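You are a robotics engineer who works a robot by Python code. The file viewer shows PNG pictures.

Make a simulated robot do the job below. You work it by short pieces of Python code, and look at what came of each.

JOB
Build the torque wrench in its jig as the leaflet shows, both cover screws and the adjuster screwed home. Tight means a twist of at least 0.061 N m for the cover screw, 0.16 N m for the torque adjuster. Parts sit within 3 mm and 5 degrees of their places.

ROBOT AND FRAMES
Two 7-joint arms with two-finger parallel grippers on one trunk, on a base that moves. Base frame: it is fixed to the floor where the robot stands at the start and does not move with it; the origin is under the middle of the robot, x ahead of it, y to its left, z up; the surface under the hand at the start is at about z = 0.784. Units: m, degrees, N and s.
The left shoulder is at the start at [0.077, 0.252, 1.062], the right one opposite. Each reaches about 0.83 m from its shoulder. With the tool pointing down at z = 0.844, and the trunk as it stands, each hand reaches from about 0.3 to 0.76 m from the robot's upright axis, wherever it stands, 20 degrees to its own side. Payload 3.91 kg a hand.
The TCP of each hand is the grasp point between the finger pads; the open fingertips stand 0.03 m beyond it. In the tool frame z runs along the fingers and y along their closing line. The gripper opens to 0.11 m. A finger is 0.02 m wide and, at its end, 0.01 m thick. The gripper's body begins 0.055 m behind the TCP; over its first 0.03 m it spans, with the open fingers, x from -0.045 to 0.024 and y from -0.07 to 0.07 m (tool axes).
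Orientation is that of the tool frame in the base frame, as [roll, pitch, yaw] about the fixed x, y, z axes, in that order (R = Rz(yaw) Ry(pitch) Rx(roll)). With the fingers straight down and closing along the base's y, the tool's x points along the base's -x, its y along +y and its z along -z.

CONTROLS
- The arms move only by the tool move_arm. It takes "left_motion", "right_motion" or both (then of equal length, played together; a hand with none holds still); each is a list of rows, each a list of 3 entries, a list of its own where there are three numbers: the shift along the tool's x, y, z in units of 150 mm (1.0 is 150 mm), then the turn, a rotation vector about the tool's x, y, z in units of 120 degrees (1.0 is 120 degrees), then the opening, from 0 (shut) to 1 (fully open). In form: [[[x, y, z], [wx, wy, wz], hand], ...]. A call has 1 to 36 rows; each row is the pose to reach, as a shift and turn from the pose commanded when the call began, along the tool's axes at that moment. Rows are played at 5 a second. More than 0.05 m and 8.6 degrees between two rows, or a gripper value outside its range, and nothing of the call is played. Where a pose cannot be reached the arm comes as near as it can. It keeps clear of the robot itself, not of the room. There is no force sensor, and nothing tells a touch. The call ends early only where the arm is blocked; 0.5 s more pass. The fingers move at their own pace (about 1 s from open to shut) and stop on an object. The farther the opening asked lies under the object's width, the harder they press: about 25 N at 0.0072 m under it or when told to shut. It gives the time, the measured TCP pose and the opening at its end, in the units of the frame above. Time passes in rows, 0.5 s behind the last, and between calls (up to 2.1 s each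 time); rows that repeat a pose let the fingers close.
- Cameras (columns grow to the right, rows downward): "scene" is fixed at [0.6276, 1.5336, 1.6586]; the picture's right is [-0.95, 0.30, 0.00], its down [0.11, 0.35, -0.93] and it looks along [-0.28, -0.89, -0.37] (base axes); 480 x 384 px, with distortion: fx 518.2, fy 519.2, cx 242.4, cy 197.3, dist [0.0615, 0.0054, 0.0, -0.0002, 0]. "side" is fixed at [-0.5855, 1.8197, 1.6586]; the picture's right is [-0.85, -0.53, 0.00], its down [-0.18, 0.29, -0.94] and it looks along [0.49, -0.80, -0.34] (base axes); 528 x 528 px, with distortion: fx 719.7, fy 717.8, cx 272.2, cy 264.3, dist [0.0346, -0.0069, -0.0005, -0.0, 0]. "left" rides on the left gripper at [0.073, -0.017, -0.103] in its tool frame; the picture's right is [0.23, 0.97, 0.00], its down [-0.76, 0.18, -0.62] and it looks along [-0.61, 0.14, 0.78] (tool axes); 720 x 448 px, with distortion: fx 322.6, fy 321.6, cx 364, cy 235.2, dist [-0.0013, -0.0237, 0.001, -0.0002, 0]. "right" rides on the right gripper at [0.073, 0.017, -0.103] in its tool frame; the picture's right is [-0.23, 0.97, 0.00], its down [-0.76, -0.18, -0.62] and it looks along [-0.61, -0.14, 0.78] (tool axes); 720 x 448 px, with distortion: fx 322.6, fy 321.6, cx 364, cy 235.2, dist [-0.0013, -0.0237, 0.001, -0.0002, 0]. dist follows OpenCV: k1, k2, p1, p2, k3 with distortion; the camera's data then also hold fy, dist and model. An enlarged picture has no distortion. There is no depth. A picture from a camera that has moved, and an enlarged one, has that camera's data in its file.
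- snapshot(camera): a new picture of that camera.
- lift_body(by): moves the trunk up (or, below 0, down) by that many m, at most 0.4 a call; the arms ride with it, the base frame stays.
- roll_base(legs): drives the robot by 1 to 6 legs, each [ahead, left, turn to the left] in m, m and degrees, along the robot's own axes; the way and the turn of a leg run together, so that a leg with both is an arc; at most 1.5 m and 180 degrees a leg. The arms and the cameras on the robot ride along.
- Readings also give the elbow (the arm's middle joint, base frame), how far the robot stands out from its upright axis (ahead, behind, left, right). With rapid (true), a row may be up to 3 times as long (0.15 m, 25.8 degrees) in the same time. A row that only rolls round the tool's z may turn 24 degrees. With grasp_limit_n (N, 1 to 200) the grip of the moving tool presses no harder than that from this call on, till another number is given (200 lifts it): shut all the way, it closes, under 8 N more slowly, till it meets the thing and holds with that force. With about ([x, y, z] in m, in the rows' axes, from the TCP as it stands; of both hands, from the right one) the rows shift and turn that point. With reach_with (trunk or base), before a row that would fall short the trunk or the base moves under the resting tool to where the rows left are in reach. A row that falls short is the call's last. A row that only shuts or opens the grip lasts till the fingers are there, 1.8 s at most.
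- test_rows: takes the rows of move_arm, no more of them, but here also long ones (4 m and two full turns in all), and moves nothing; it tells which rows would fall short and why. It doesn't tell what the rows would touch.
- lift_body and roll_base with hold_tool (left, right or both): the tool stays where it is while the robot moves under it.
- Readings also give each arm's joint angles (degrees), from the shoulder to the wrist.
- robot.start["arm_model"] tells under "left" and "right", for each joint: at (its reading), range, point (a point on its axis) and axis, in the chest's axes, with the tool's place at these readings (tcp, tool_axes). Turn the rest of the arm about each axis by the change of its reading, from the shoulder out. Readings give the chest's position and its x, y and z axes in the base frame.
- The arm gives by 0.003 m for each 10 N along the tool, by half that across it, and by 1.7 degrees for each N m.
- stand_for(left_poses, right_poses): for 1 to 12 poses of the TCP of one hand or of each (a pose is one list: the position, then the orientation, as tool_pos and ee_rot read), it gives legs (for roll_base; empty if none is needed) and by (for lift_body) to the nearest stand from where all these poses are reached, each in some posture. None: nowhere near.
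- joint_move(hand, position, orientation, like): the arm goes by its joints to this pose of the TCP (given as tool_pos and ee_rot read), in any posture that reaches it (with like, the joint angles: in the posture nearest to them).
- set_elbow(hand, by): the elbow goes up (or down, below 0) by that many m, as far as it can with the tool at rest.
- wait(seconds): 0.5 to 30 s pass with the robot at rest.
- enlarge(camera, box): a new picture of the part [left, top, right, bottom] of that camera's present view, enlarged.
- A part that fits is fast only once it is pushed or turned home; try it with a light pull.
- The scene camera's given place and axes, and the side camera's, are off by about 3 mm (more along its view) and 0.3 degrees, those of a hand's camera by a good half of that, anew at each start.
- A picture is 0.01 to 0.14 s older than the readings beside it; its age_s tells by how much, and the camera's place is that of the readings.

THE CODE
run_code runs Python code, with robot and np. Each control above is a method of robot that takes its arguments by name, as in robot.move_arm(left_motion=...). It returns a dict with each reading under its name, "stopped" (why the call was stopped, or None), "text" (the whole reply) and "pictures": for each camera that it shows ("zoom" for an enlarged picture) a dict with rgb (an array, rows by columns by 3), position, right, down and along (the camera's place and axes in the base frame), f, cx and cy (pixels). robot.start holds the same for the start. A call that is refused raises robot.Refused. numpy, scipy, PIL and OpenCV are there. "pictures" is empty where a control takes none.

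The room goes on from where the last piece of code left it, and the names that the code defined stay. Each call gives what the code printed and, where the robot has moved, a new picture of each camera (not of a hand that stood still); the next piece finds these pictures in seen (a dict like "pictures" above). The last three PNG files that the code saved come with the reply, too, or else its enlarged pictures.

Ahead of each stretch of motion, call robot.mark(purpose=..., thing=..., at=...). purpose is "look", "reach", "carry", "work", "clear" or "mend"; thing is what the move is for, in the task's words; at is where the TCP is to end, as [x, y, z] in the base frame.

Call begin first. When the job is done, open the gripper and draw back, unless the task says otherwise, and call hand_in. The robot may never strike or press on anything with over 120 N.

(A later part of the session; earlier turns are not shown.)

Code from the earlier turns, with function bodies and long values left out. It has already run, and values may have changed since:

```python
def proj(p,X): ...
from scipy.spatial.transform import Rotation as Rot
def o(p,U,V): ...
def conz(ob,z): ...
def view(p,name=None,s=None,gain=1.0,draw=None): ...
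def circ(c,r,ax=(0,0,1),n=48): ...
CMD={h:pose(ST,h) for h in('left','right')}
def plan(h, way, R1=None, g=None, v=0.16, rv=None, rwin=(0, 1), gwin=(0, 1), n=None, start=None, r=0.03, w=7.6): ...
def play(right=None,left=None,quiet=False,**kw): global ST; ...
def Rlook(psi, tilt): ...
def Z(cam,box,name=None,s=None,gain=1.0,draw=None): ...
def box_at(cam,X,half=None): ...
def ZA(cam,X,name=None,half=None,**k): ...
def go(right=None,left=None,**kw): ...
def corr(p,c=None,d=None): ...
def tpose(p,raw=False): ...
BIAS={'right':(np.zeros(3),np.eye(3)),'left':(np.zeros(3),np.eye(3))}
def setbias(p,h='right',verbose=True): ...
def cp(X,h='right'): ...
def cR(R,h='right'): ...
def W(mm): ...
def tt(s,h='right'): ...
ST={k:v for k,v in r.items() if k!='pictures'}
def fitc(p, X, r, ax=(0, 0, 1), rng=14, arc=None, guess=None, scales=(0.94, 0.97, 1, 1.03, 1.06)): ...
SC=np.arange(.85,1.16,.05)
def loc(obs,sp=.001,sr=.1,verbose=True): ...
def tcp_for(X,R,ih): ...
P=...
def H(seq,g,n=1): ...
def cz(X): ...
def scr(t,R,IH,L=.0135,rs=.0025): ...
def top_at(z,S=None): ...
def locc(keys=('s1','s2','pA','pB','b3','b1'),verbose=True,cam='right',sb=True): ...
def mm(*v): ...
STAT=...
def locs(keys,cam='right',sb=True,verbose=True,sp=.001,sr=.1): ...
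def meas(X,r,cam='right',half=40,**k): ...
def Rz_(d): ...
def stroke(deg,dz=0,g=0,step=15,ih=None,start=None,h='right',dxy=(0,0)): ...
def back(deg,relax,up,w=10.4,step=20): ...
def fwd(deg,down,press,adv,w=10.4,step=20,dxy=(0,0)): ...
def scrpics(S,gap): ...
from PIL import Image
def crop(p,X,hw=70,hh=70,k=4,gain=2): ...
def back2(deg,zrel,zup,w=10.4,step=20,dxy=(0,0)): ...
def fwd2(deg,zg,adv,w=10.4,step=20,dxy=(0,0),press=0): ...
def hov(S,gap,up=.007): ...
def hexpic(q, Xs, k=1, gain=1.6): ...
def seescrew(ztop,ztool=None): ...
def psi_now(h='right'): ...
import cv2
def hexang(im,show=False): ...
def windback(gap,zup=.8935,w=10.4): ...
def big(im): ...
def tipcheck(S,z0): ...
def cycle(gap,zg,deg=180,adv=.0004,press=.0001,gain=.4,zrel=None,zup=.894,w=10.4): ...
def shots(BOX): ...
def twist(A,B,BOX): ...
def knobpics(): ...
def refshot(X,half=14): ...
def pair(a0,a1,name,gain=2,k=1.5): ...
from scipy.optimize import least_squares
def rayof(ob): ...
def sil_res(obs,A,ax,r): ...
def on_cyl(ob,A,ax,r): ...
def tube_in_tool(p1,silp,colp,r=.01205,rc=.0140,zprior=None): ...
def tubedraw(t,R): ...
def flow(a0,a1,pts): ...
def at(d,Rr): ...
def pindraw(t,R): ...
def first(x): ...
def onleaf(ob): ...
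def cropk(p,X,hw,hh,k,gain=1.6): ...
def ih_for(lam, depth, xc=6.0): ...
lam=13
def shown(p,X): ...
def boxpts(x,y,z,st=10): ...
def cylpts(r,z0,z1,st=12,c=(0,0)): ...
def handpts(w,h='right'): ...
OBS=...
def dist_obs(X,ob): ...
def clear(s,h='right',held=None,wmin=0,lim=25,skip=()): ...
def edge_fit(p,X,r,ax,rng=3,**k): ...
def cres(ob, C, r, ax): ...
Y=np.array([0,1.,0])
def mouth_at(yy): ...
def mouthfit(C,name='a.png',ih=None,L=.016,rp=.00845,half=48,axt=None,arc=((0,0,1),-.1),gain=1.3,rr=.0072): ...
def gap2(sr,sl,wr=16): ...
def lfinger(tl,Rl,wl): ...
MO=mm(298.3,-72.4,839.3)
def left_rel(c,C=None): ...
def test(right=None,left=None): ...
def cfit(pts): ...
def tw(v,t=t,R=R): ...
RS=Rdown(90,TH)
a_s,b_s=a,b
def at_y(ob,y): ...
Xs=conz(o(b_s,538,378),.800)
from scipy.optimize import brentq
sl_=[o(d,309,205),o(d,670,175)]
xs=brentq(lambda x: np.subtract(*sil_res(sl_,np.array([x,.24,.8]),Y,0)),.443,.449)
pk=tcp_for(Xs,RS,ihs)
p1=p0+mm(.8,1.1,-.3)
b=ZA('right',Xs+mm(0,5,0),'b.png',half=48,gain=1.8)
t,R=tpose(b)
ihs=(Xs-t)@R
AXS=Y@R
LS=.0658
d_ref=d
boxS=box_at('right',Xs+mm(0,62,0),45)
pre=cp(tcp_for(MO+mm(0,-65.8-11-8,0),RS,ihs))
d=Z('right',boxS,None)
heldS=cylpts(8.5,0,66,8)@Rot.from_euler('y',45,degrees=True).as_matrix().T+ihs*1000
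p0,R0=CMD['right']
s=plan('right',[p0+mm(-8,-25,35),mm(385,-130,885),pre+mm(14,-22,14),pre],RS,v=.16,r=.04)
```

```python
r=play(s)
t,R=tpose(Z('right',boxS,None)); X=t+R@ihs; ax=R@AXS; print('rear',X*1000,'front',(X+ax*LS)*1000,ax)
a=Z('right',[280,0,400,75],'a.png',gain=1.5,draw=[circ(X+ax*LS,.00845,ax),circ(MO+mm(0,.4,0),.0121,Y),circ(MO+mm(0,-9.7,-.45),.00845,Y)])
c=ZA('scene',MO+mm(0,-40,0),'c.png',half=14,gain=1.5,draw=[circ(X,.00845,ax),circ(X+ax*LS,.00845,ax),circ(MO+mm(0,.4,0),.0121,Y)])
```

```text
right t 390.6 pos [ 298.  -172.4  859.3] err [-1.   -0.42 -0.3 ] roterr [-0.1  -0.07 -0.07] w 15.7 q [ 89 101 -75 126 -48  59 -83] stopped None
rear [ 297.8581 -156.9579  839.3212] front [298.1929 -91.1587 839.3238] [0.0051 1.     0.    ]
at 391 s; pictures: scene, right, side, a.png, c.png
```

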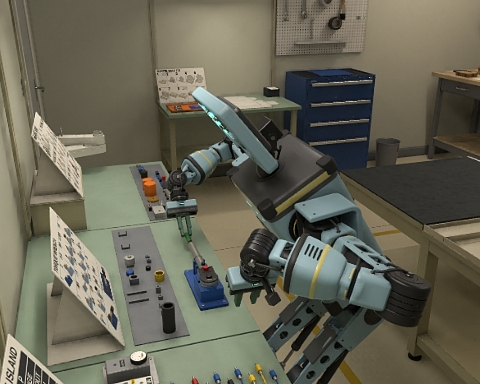

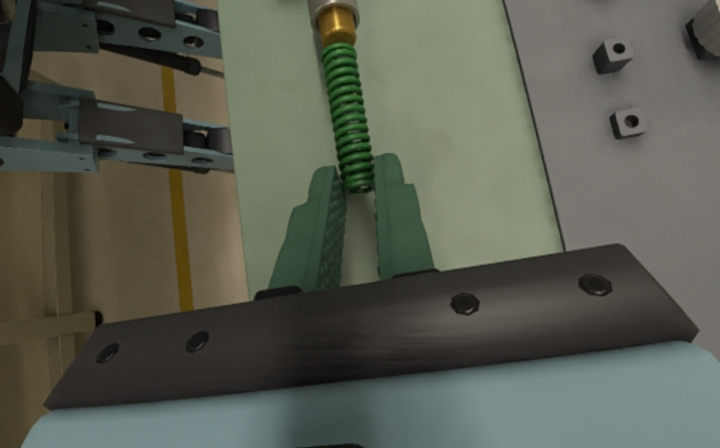

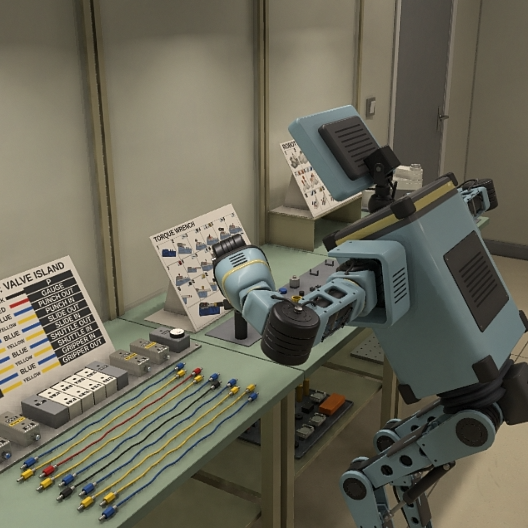

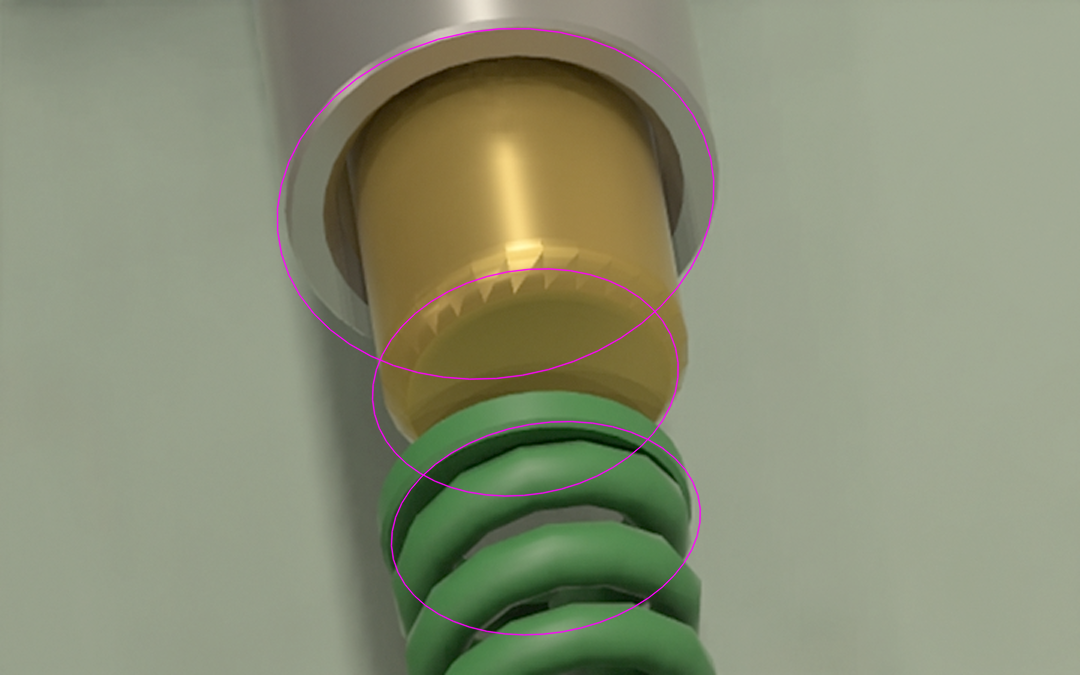

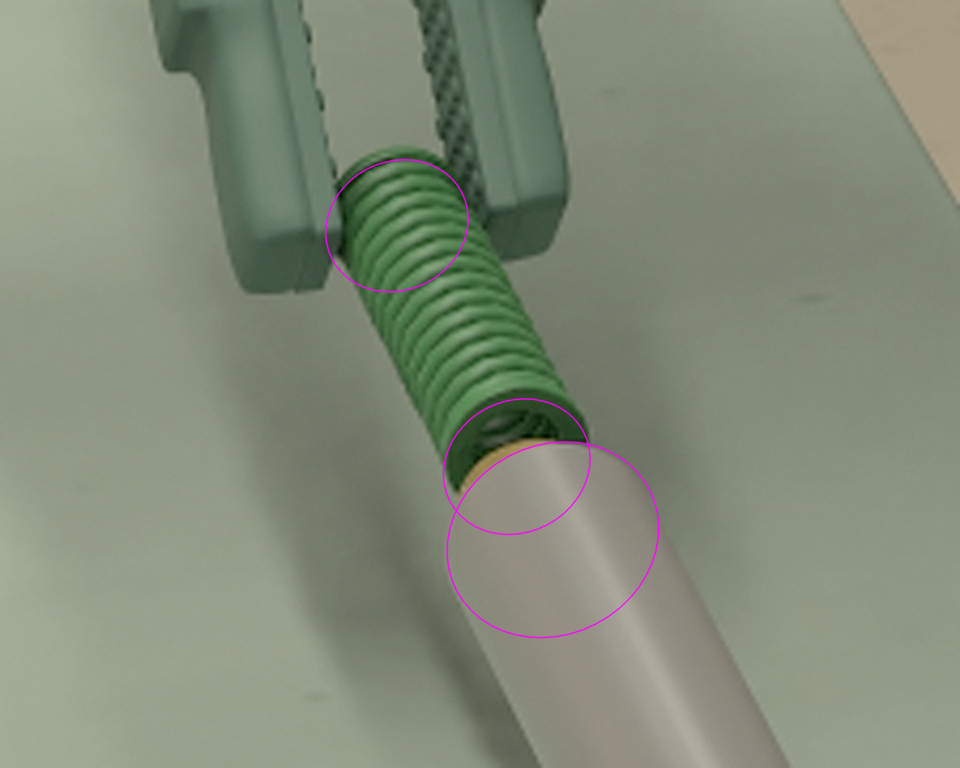

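```python
def relfit(pics,F,rF,M,axF=Y,guessF=(None,None),guessM=(None,None),rng=5,arcF=((0,0,1),-.1),rM=.0121):
    rows_=[];dr=[]
    for p,gF,gM in zip(pics,guessF,guessM):
        q=corr(p)
        def gs(X,g): return None if g is None else tuple(shown(p,X)+np.array(g))
        oF=fitc(p,F,rF,ax=axF,rng=rng,arc=arcF,scales=(1,),guess=gs(F,gF)); f1=p['lastfit']
        oM=fitc(p,M,rM,ax=Y,rng=rng,arc=((0,0,1),-.1),scales=(1,),guess=gs(M,gM)); f2=p['lastfit']
        dM=np.array(oM[1:])-proj(q,M); sc=np.linalg.norm(F-q['position'])/p['f']
        rows_.append((q,np.array(oF[1:])-dM*np.linalg.norm(M-q['position'])/np.linalg.norm(F-q['position']),sc)); print(p['cam'],f1,f2)
    s=least_squares(lambda d: np.concatenate([(proj(q,F+d/1000)-uv)*sc*1000 for q,uv,sc in rows_]),np.zeros(3))
    print('part shift',np.round(s.x,2),'res mm',np.round(s.fun,2),'mouth-front',np.round((M-F)*1000-s.x,2))
    return M-F-s.x/1000
def marks(p,name,gain=1.5):
    im=view(p,None,gain=gain); 
    for uv in p.get('marks',[])[-2:]:
        for u,v in (uv+.5)*p['s']-.5: cv2.circle(im,(int(round(u)),int(round(v))),1,(255,0,255),-1)
    Image.fromarray(im).save(name)
F=X+ax*LS
dd=relfit([a,c],F-ax*.0002,.00845,MO+mm(0,.4,0),guessF=((-9,-32),(0,-10)),guessM=((6,-11),(1,0)))
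marks(a,'a.png'); marks(c,'c.png')
```

```text
right (4.17, 8.45, array([-10. , -22.1])) (2.76, 12.1, array([ 4.9, -7.1]))
scene (5.47, 8.45, array([ 1. , -4.9])) (3.63, 12.1, array([-5.5, -1.6]))
part shift [-1.09  0.88  1.  ] res mm [-0.21  0.01 -0.23  0.06] mouth-front [ 1.2  18.48 -1.03]
at 391 s; pictures: a.png, c.png
```

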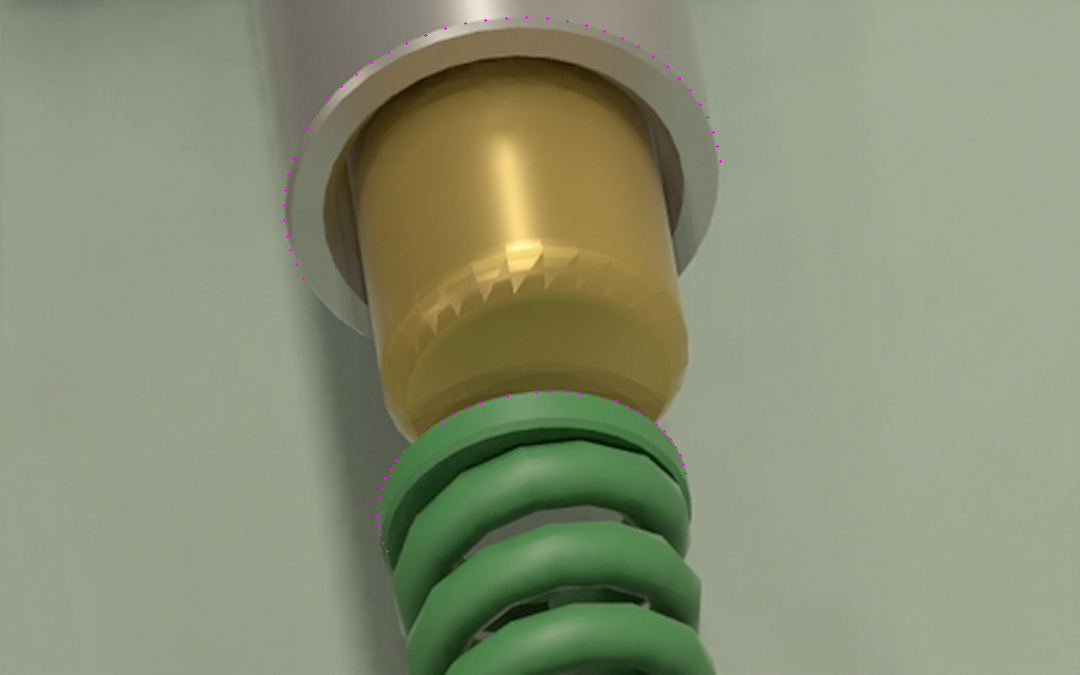

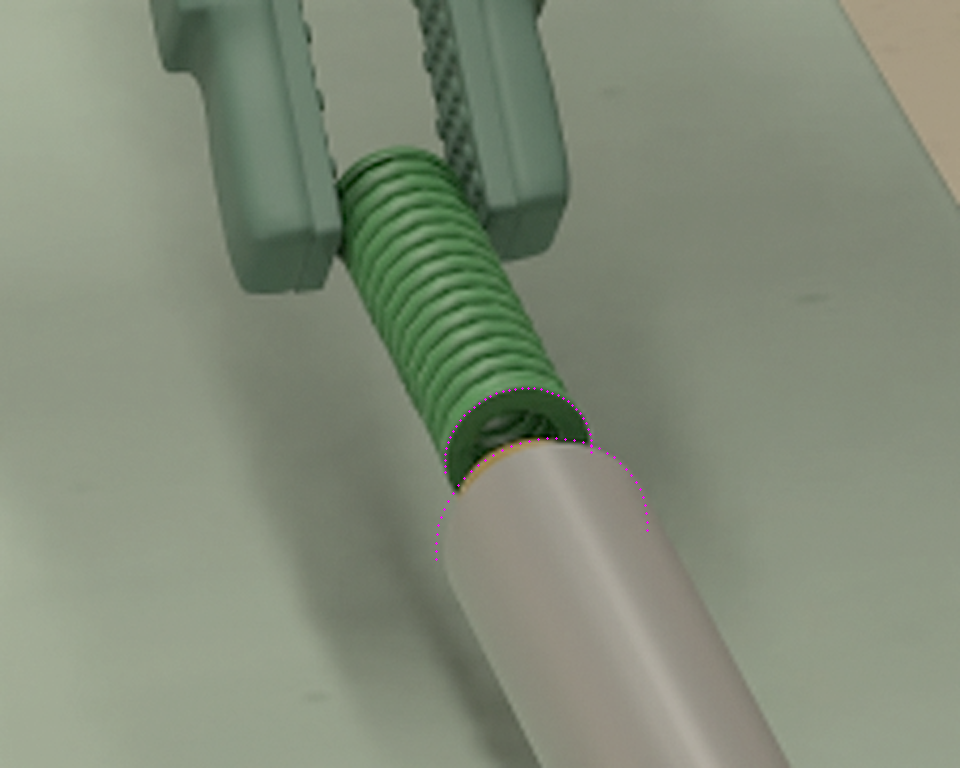

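```python
p0,R0=CMD['right']; p1=p0+mm(.7,0,-1.5)
ihs=ihs+RS.T@mm(-.4,.6,1.3)
r=go([(p1+mm(0,dy,0),R0,0) for dy in (2.5,7,12,15.5)])
t,R=tpose(Z('right',boxS,None)); X=t+R@ihs; ax=R@AXS; F=X+ax*LS; print('rear',X*1000,'front',F*1000,ax)
a=Z('right',[285,10,395,79],'a.png',gain=1.5,draw=[circ(F,.00845,ax),circ(MO+mm(0,.4,0),.0121,Y)])
c=ZA('scene',MO+mm(0,-25,0),'c.png',half=12,gain=1.5,draw=[circ(X,.00845,ax),circ(F,.00845,ax),circ(MO+mm(0,.4,0),.0121,Y)])
```

```text
right t 391.7 pos [ 299.7 -157.3  858.4] err [ 0.   -0.82  0.3 ] roterr [-0.1  -0.07 -0.07] w 15.7 q [ 89  99 -74 128 -50  57 -80] stopped None
rear [ 298.5967 -141.2304  838.2611] front [298.859  -75.4309 838.1952] [ 0.004  1.    -0.001]
at 392 s; pictures: scene, right, side, a.png, c.png
```

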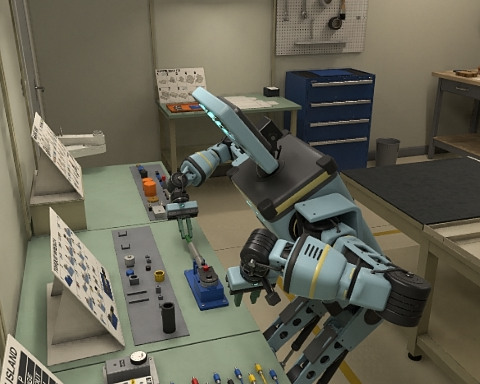

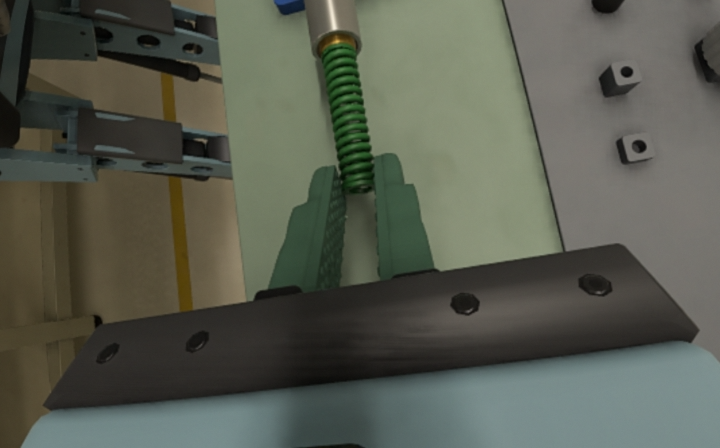

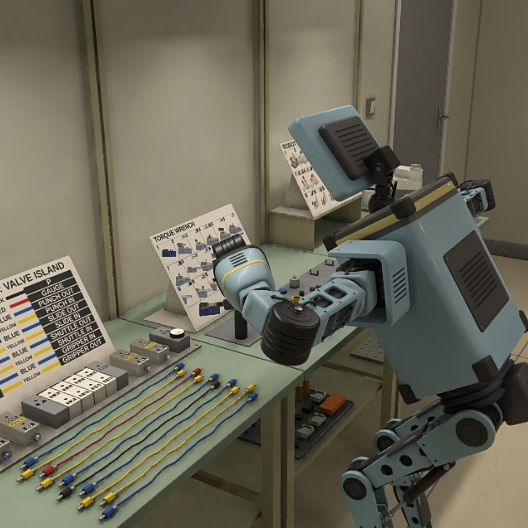

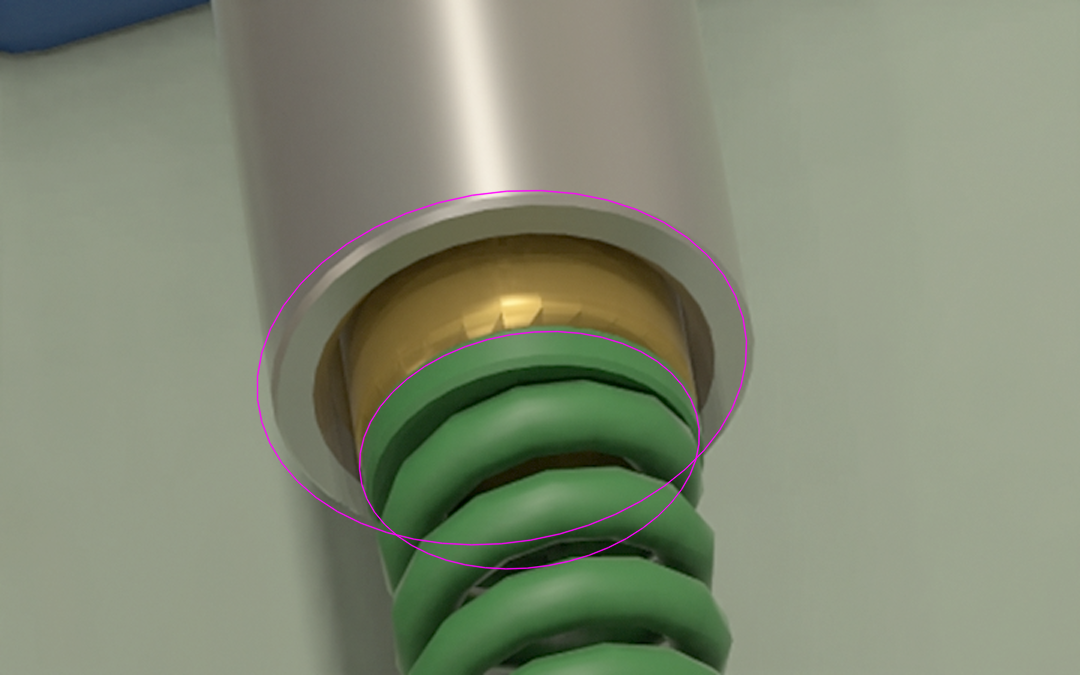

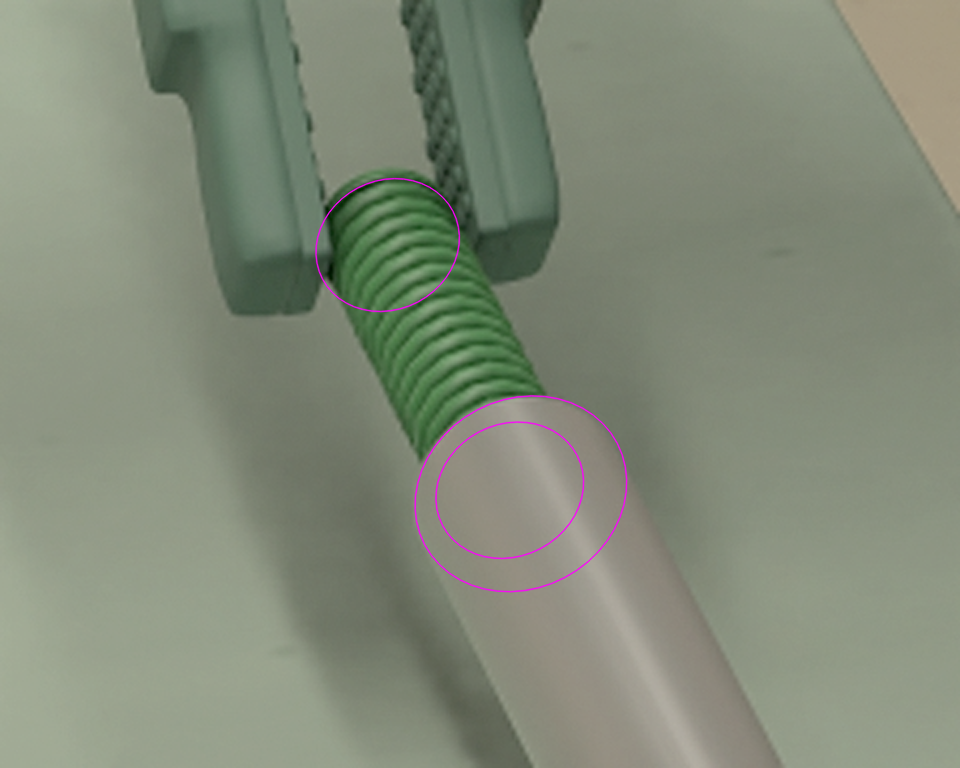

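```python
p0,R0=CMD['right']; p1=p0+mm(-.1,0,0)
r=go([(p1+mm(0,dy,0),R0,0) for dy in (2,5,9,15,23,32,41,48,53,55.5)])
q=locs(['b3','b4'])
am,Cm=mouthfit(MO,ih=ihs,L=LS,axt=AXS,rr=.00845,half=60)
c=ZA('scene',MO+mm(0,-5,0),'c.png',half=12,gain=1.5)
```

```text
right t 394.1 pos [ 300.5 -100.7  858.4] err [0.9  0.28 0.3 ] roterr [-0.1 -0.  -0. ] w 15.7 q [ 88  94 -71 134 -58  52 -67] stopped None
raw {'b3': [0.22, 1.11], 'b4': [0.0, 1.21]}
loc [-0.12 -0.68 -0.54] [-0.018 -0.023  0.035] res px [-0.1 -0.2  0.1  0.2]
fit {'b3': [0.0, -0.01], 'b4': [-0.0, 0.02]}
true [ 299.5  -101.61  858.65] bias [-0.1  -0.63  0.56] [0.07 0.04 0.12]
rear [298.96 -85.41 839.38] ax [ 0.0044  1.     -0.0007] mouth-rear [ 0.2  13.01 -0.27] mouth-front [ -0.09 -52.79  -0.23]
mouth [299.15 -72.4  839.1 ] 2.84
at 394 s; pictures: scene, right, side, a.png, c.png
```

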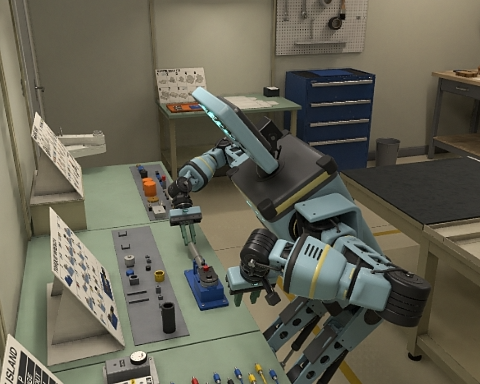

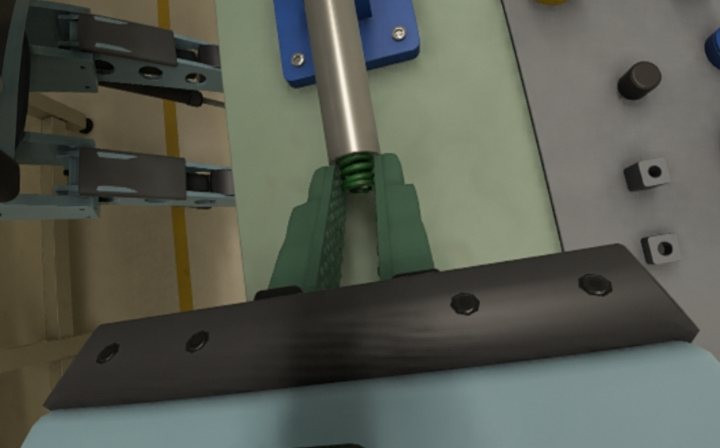

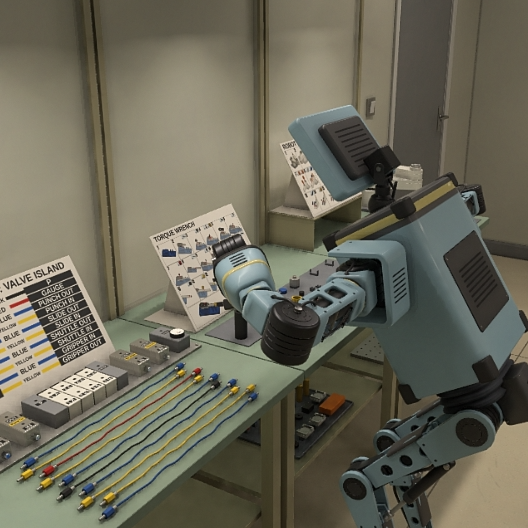

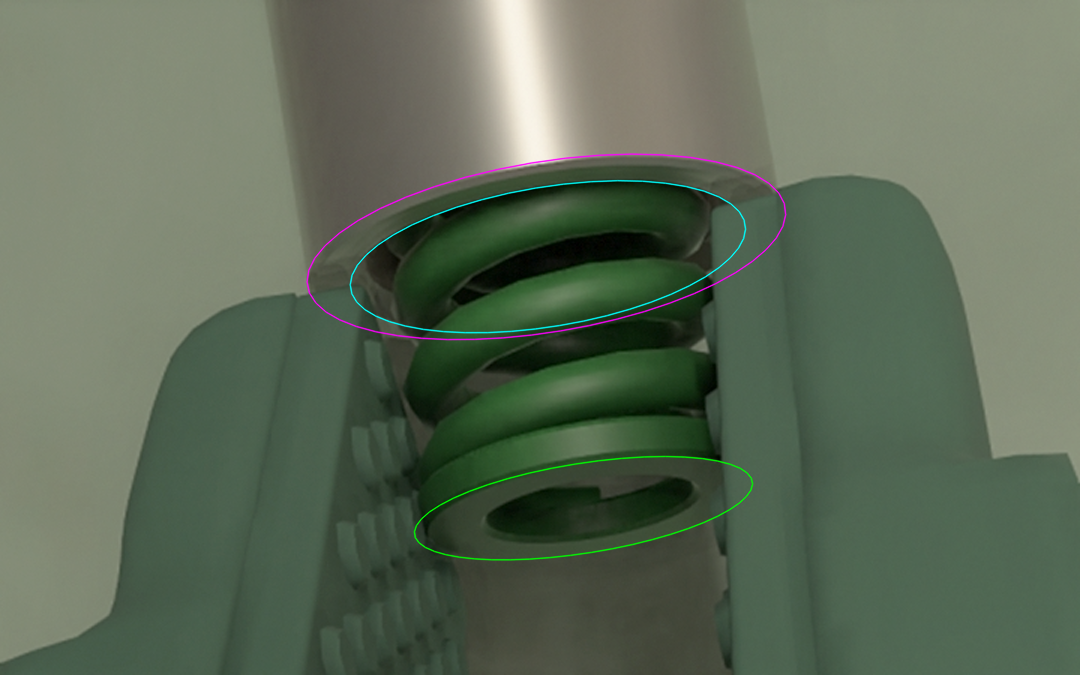

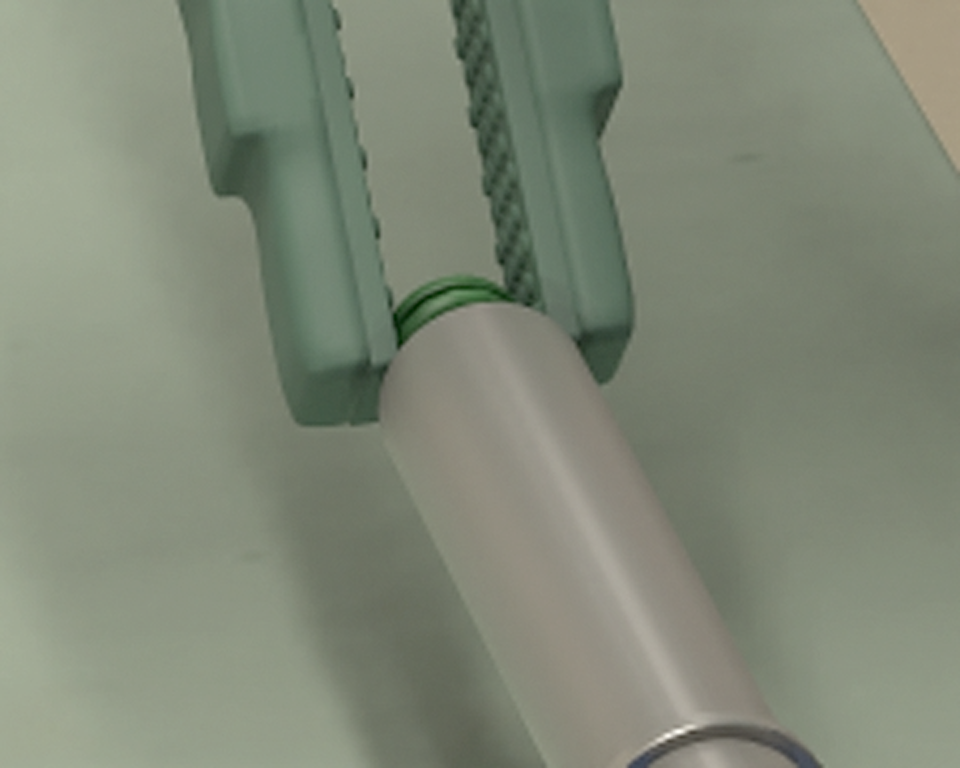

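```python
p0,R0=CMD['right']
robot.mark(purpose='clear',thing='spring',at=[float(v) for v in p0+mm(0,-14,22)])
r=play([(p0,R0,W(23)),(p0,R0,W(23)),(p0+mm(0,-3,3),R0,W(24)),(p0+mm(0,-9,11),R0,W(26)),(p0+mm(2,-14,24),R0,W(27))])
Xk=P['puck'].copy(); ihk=ih_for(lam,3.3,6.8)
Rp=Rlook(95,lam); pk=tcp_for(Xk,Rp,ihk); pre=pk+mm(0,0,26)
OBS['tube']=('box',286,311,-86,117,853)
p0,R0=CMD['right']
s=plan('right',[p0+mm(25,0,25),pre+mm(-25,-12,30),pre],Rp,g=W(28),rwin=(0,.9),v=.16,r=.04)
clear(s); print(len(s))
robot.mark(purpose='reach',thing='puck',at=[float(v) for v in pk])
r=go(s)
a=ZA('right',Xk-mm(0,0,5),'a.png',half=42,gain=2.2,draw=[circ(Xk,.0072),circ(Xk-mm(0,0,1.2),.00845),circ(Xk-mm(0,0,12.6),.00845)])
t,R=tpose(a); w=ST['right_gripper_width']*1000
def tw(v,t=t,R=R): return t+R@np.array(v,float)/1000
b=ZA('scene',Xk+mm(0,0,8),'b.png',half=12,gain=1.8,draw=[circ(Xk,.0072)]+[np.array([tw((-9.5,sg*(w/2+1),30.5)),tw((9.5,sg*(w/2+1),30.5))]) for sg in (1,-1)])
c=ZA('scene',MO+mm(0,-5,0),'c.png',half=12,gain=1.5)
```

```text
right t 395.7 pos [ 301.9 -115.4  882.1] err [ 0.3  -0.42  0.  ] roterr [-0.1  -0.07 -0.07] w 26.7 q [ 90  96 -69 134 -54  56 -68] stopped None
{('fing', 'tube'): (13.3, 0), ('fing', 'puck'): (22.1, 10)}
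11
right t 398.4 pos [457.1 -41.3 850.4] err [ 1.29  0.02 -0.9 ] roterr [0.09 0.11 0.08] w 27.3 q [118  41 -90 110 -99 101 -26] stopped None
at 398 s; pictures: scene, right, side, a.png, b.png, c.png
```

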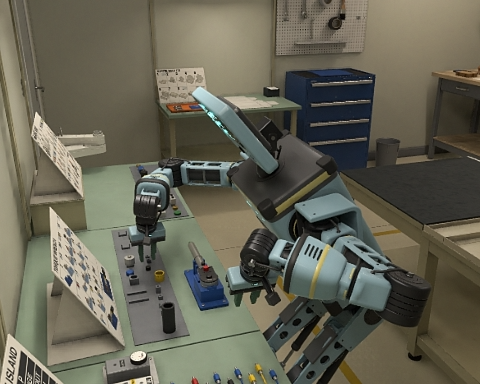

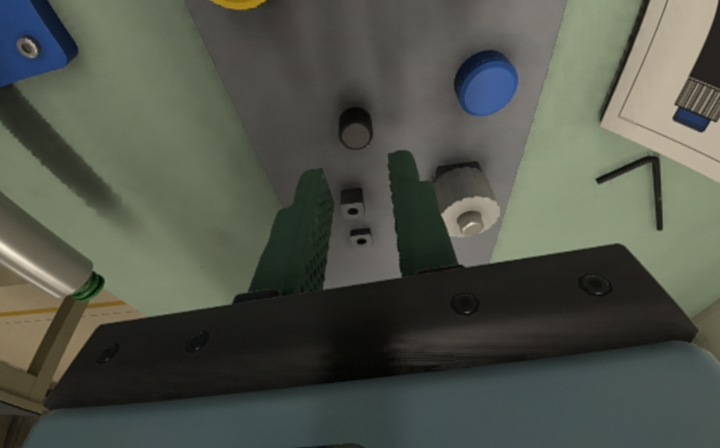

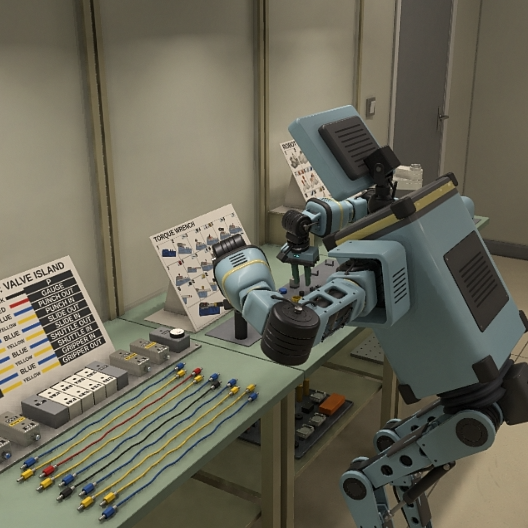

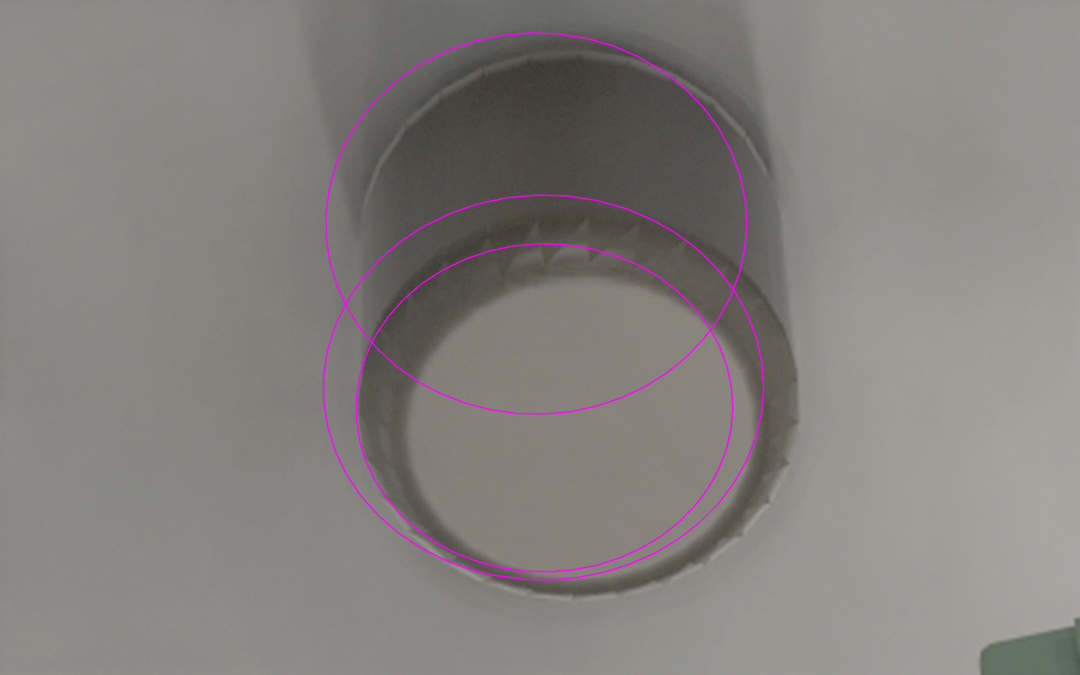

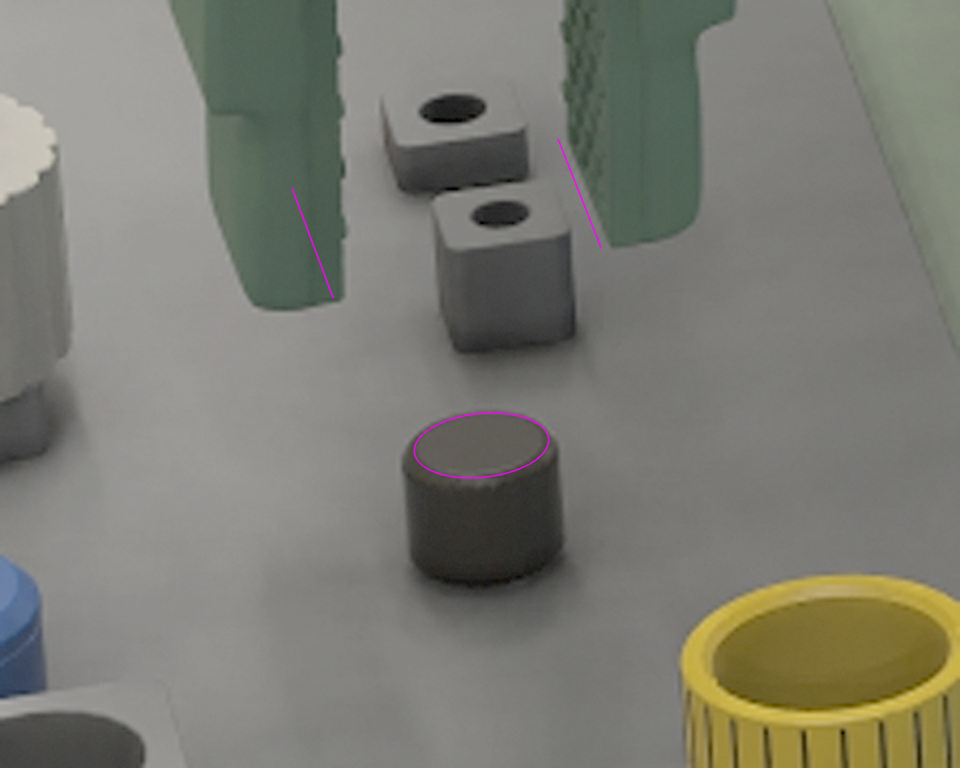

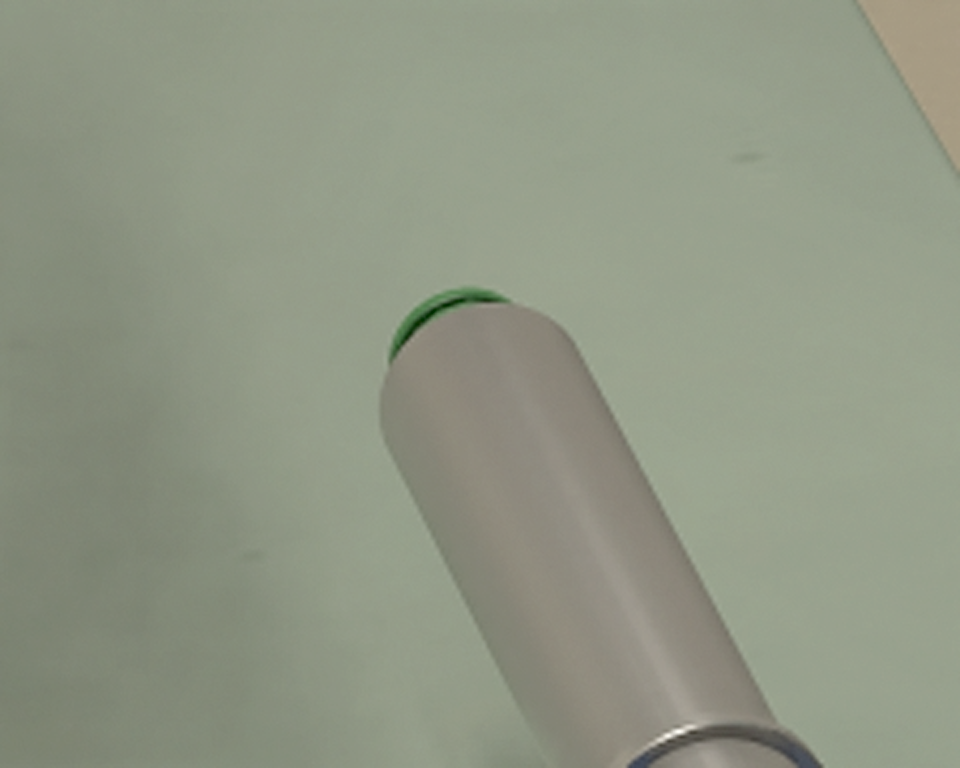

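```python
STAT['puck2']=(Xk-mm(0,0,1.2),.00845)
qb3=ZA('right',STAT['b3'][0],None,half=40); ob3=fitc(qb3,*STAT['b3'],scales=SC)
loc([(STAT['b3'][0],ob3),(Xk-mm(0,0,1.2),o(a,579,408))]); setbias(a)
print(conz(o(a,579,408),.7962)*1000)
b=ZA('right',mm(510,-29,792),'b.png',half=55,gain=1.8)
c=ZA('right',mm(511,-91,808),'c.png',half=60,gain=1.5)
bc,ca=b,c
```

```text
loc [-1.28  0.26 -0.77] [0.011 0.03  0.058] res px [-0.   0.1 -0.1 -0.2]
true [455.18 -41.81 850.69] bias [-0.63 -0.49 -0.61] [0.32 0.13 0.07]
[455.8379 -41.5308 796.2   ]
at 398 s; pictures: b.png, c.png
```

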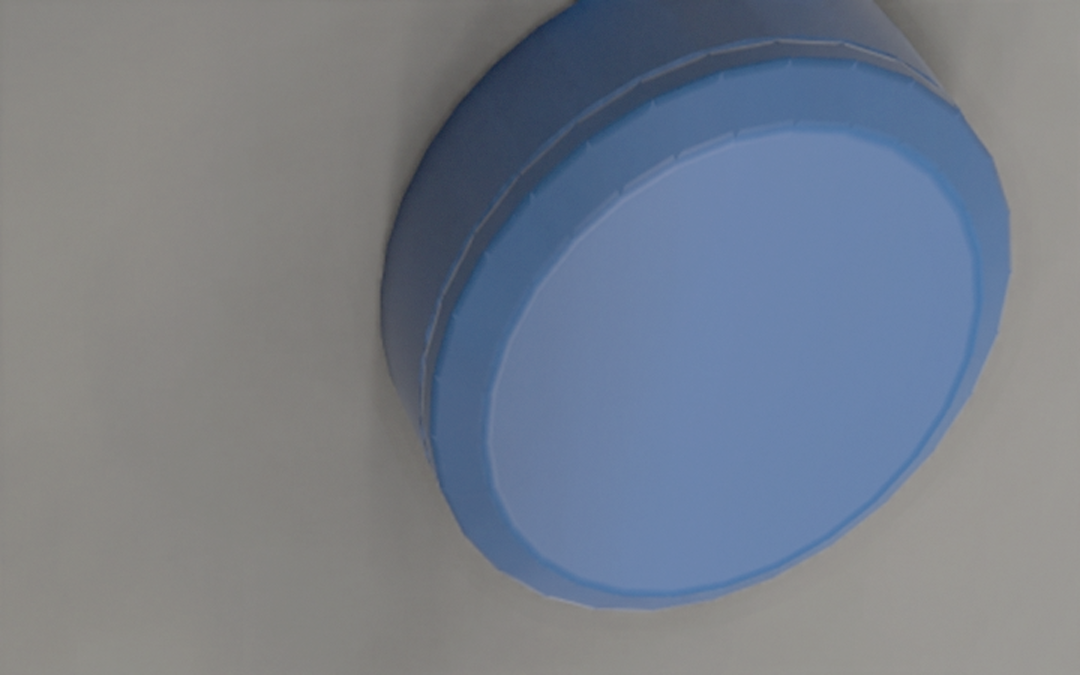

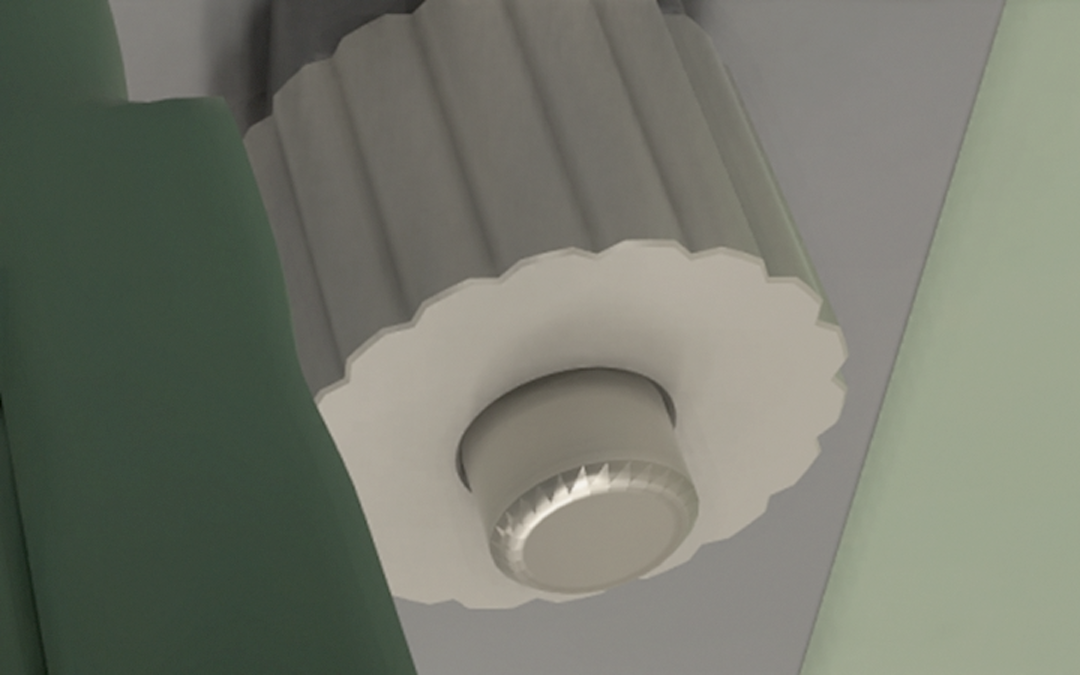

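```python
def cz(p,uvs,z): return cfit(np.array([conz(o(p,*uv),z) for uv in uvs])[:,:2])
print('cap bottom',cz(bc,((381,310),(400,215),(450,125),(520,45),(578,2)),.7837))
for z in (.790,.792,.794,.796): print(z,'mid',cz(bc,((422,380),(470,240),(570,128),(700,55),(840,45),(930,78)),z),'ch',cz(bc,((437,380),(487,255),(590,140),(725,72),(860,63),(960,108),(1010,240),(970,398),(640,611),(495,570)),z),'top',cz(bc,((490,410),(575,240),(740,138),(900,145),(977,280),(930,440),(660,593),(530,545)),z))
Xk=conz(o(a,579,408),.7962)+mm(0,0,1.2)
pk=tcp_for(Xk,Rp,ihk)
r=go(H(plan('right',[cp(pk)+mm(0,0,12),cp(pk)],cR(Rp),g=W(22),n=5,r=.008),W(22),1))
a=ZA('right',Xk-mm(0,0,4),'a.png',half=45,gain=2.2)
t,R=tpose(a); w=ST['right_gripper_width']*1000
def tw(v,t=t,R=R): return t+R@np.array(v,float)/1000
b=ZA('scene',Xk+mm(0,0,3),'b.png',half=12,gain=1.8,draw=[np.array([tw((-9.5,sg*(w/2+1),30.5)),tw((9.5,sg*(w/2+1),30.5))]) for sg in (1,-1)])
c=ZA('side',Xk+mm(0,0,3),'c.png',half=14,gain=1.8,draw=[np.array([tw((-9.5,sg*(w/2+1),30.5)),tw((9.5,sg*(w/2+1),30.5))]) for sg in (1,-1)])
```

```text
cap bottom (array([518.814, -30.22 ]), np.float64(13.987174320638353))
0.79 mid (array([518.6579, -31.0354]), np.float64(13.238582792522672)) ch (array([519.4084, -32.0889]), np.float64(13.354674327128516)) top (array([520.2295, -33.1991]), np.float64(11.386958510605249))
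0.792 mid (array([517.9141, -29.9124]), np.float64(13.052821698740129)) ch (array([518.654 , -30.9512]), np.float64(13.167284260606298)) top (array([519.4637, -32.0457]), np.float64(11.22717903110714))
0.794 mid (array([517.1703, -28.7894]), np.float64(12.867060604943111)) ch (array([517.8997, -29.8134]), np.float64(12.979894194093681)) top (array([518.6978, -30.8923]), np.float64(11.067399551605392))
0.796 mid (array([516.4265, -27.6664]), np.float64(12.681299511130984)) ch (array([517.1453, -28.6756]), np.float64(12.792504127560711)) top (array([517.9319, -29.739 ]), np.float64(10.907620072117654))
right t 400.1 pos [456.1 -41.2 826.4] err [-0.35 -0.4   0.44] roterr [0.02 0.1  0.27] w 22.0 q [ 116   40  -91  110 -102   99  -26] stopped None
at 400 s; pictures: scene, right, side, a.png, b.png, c.png
```

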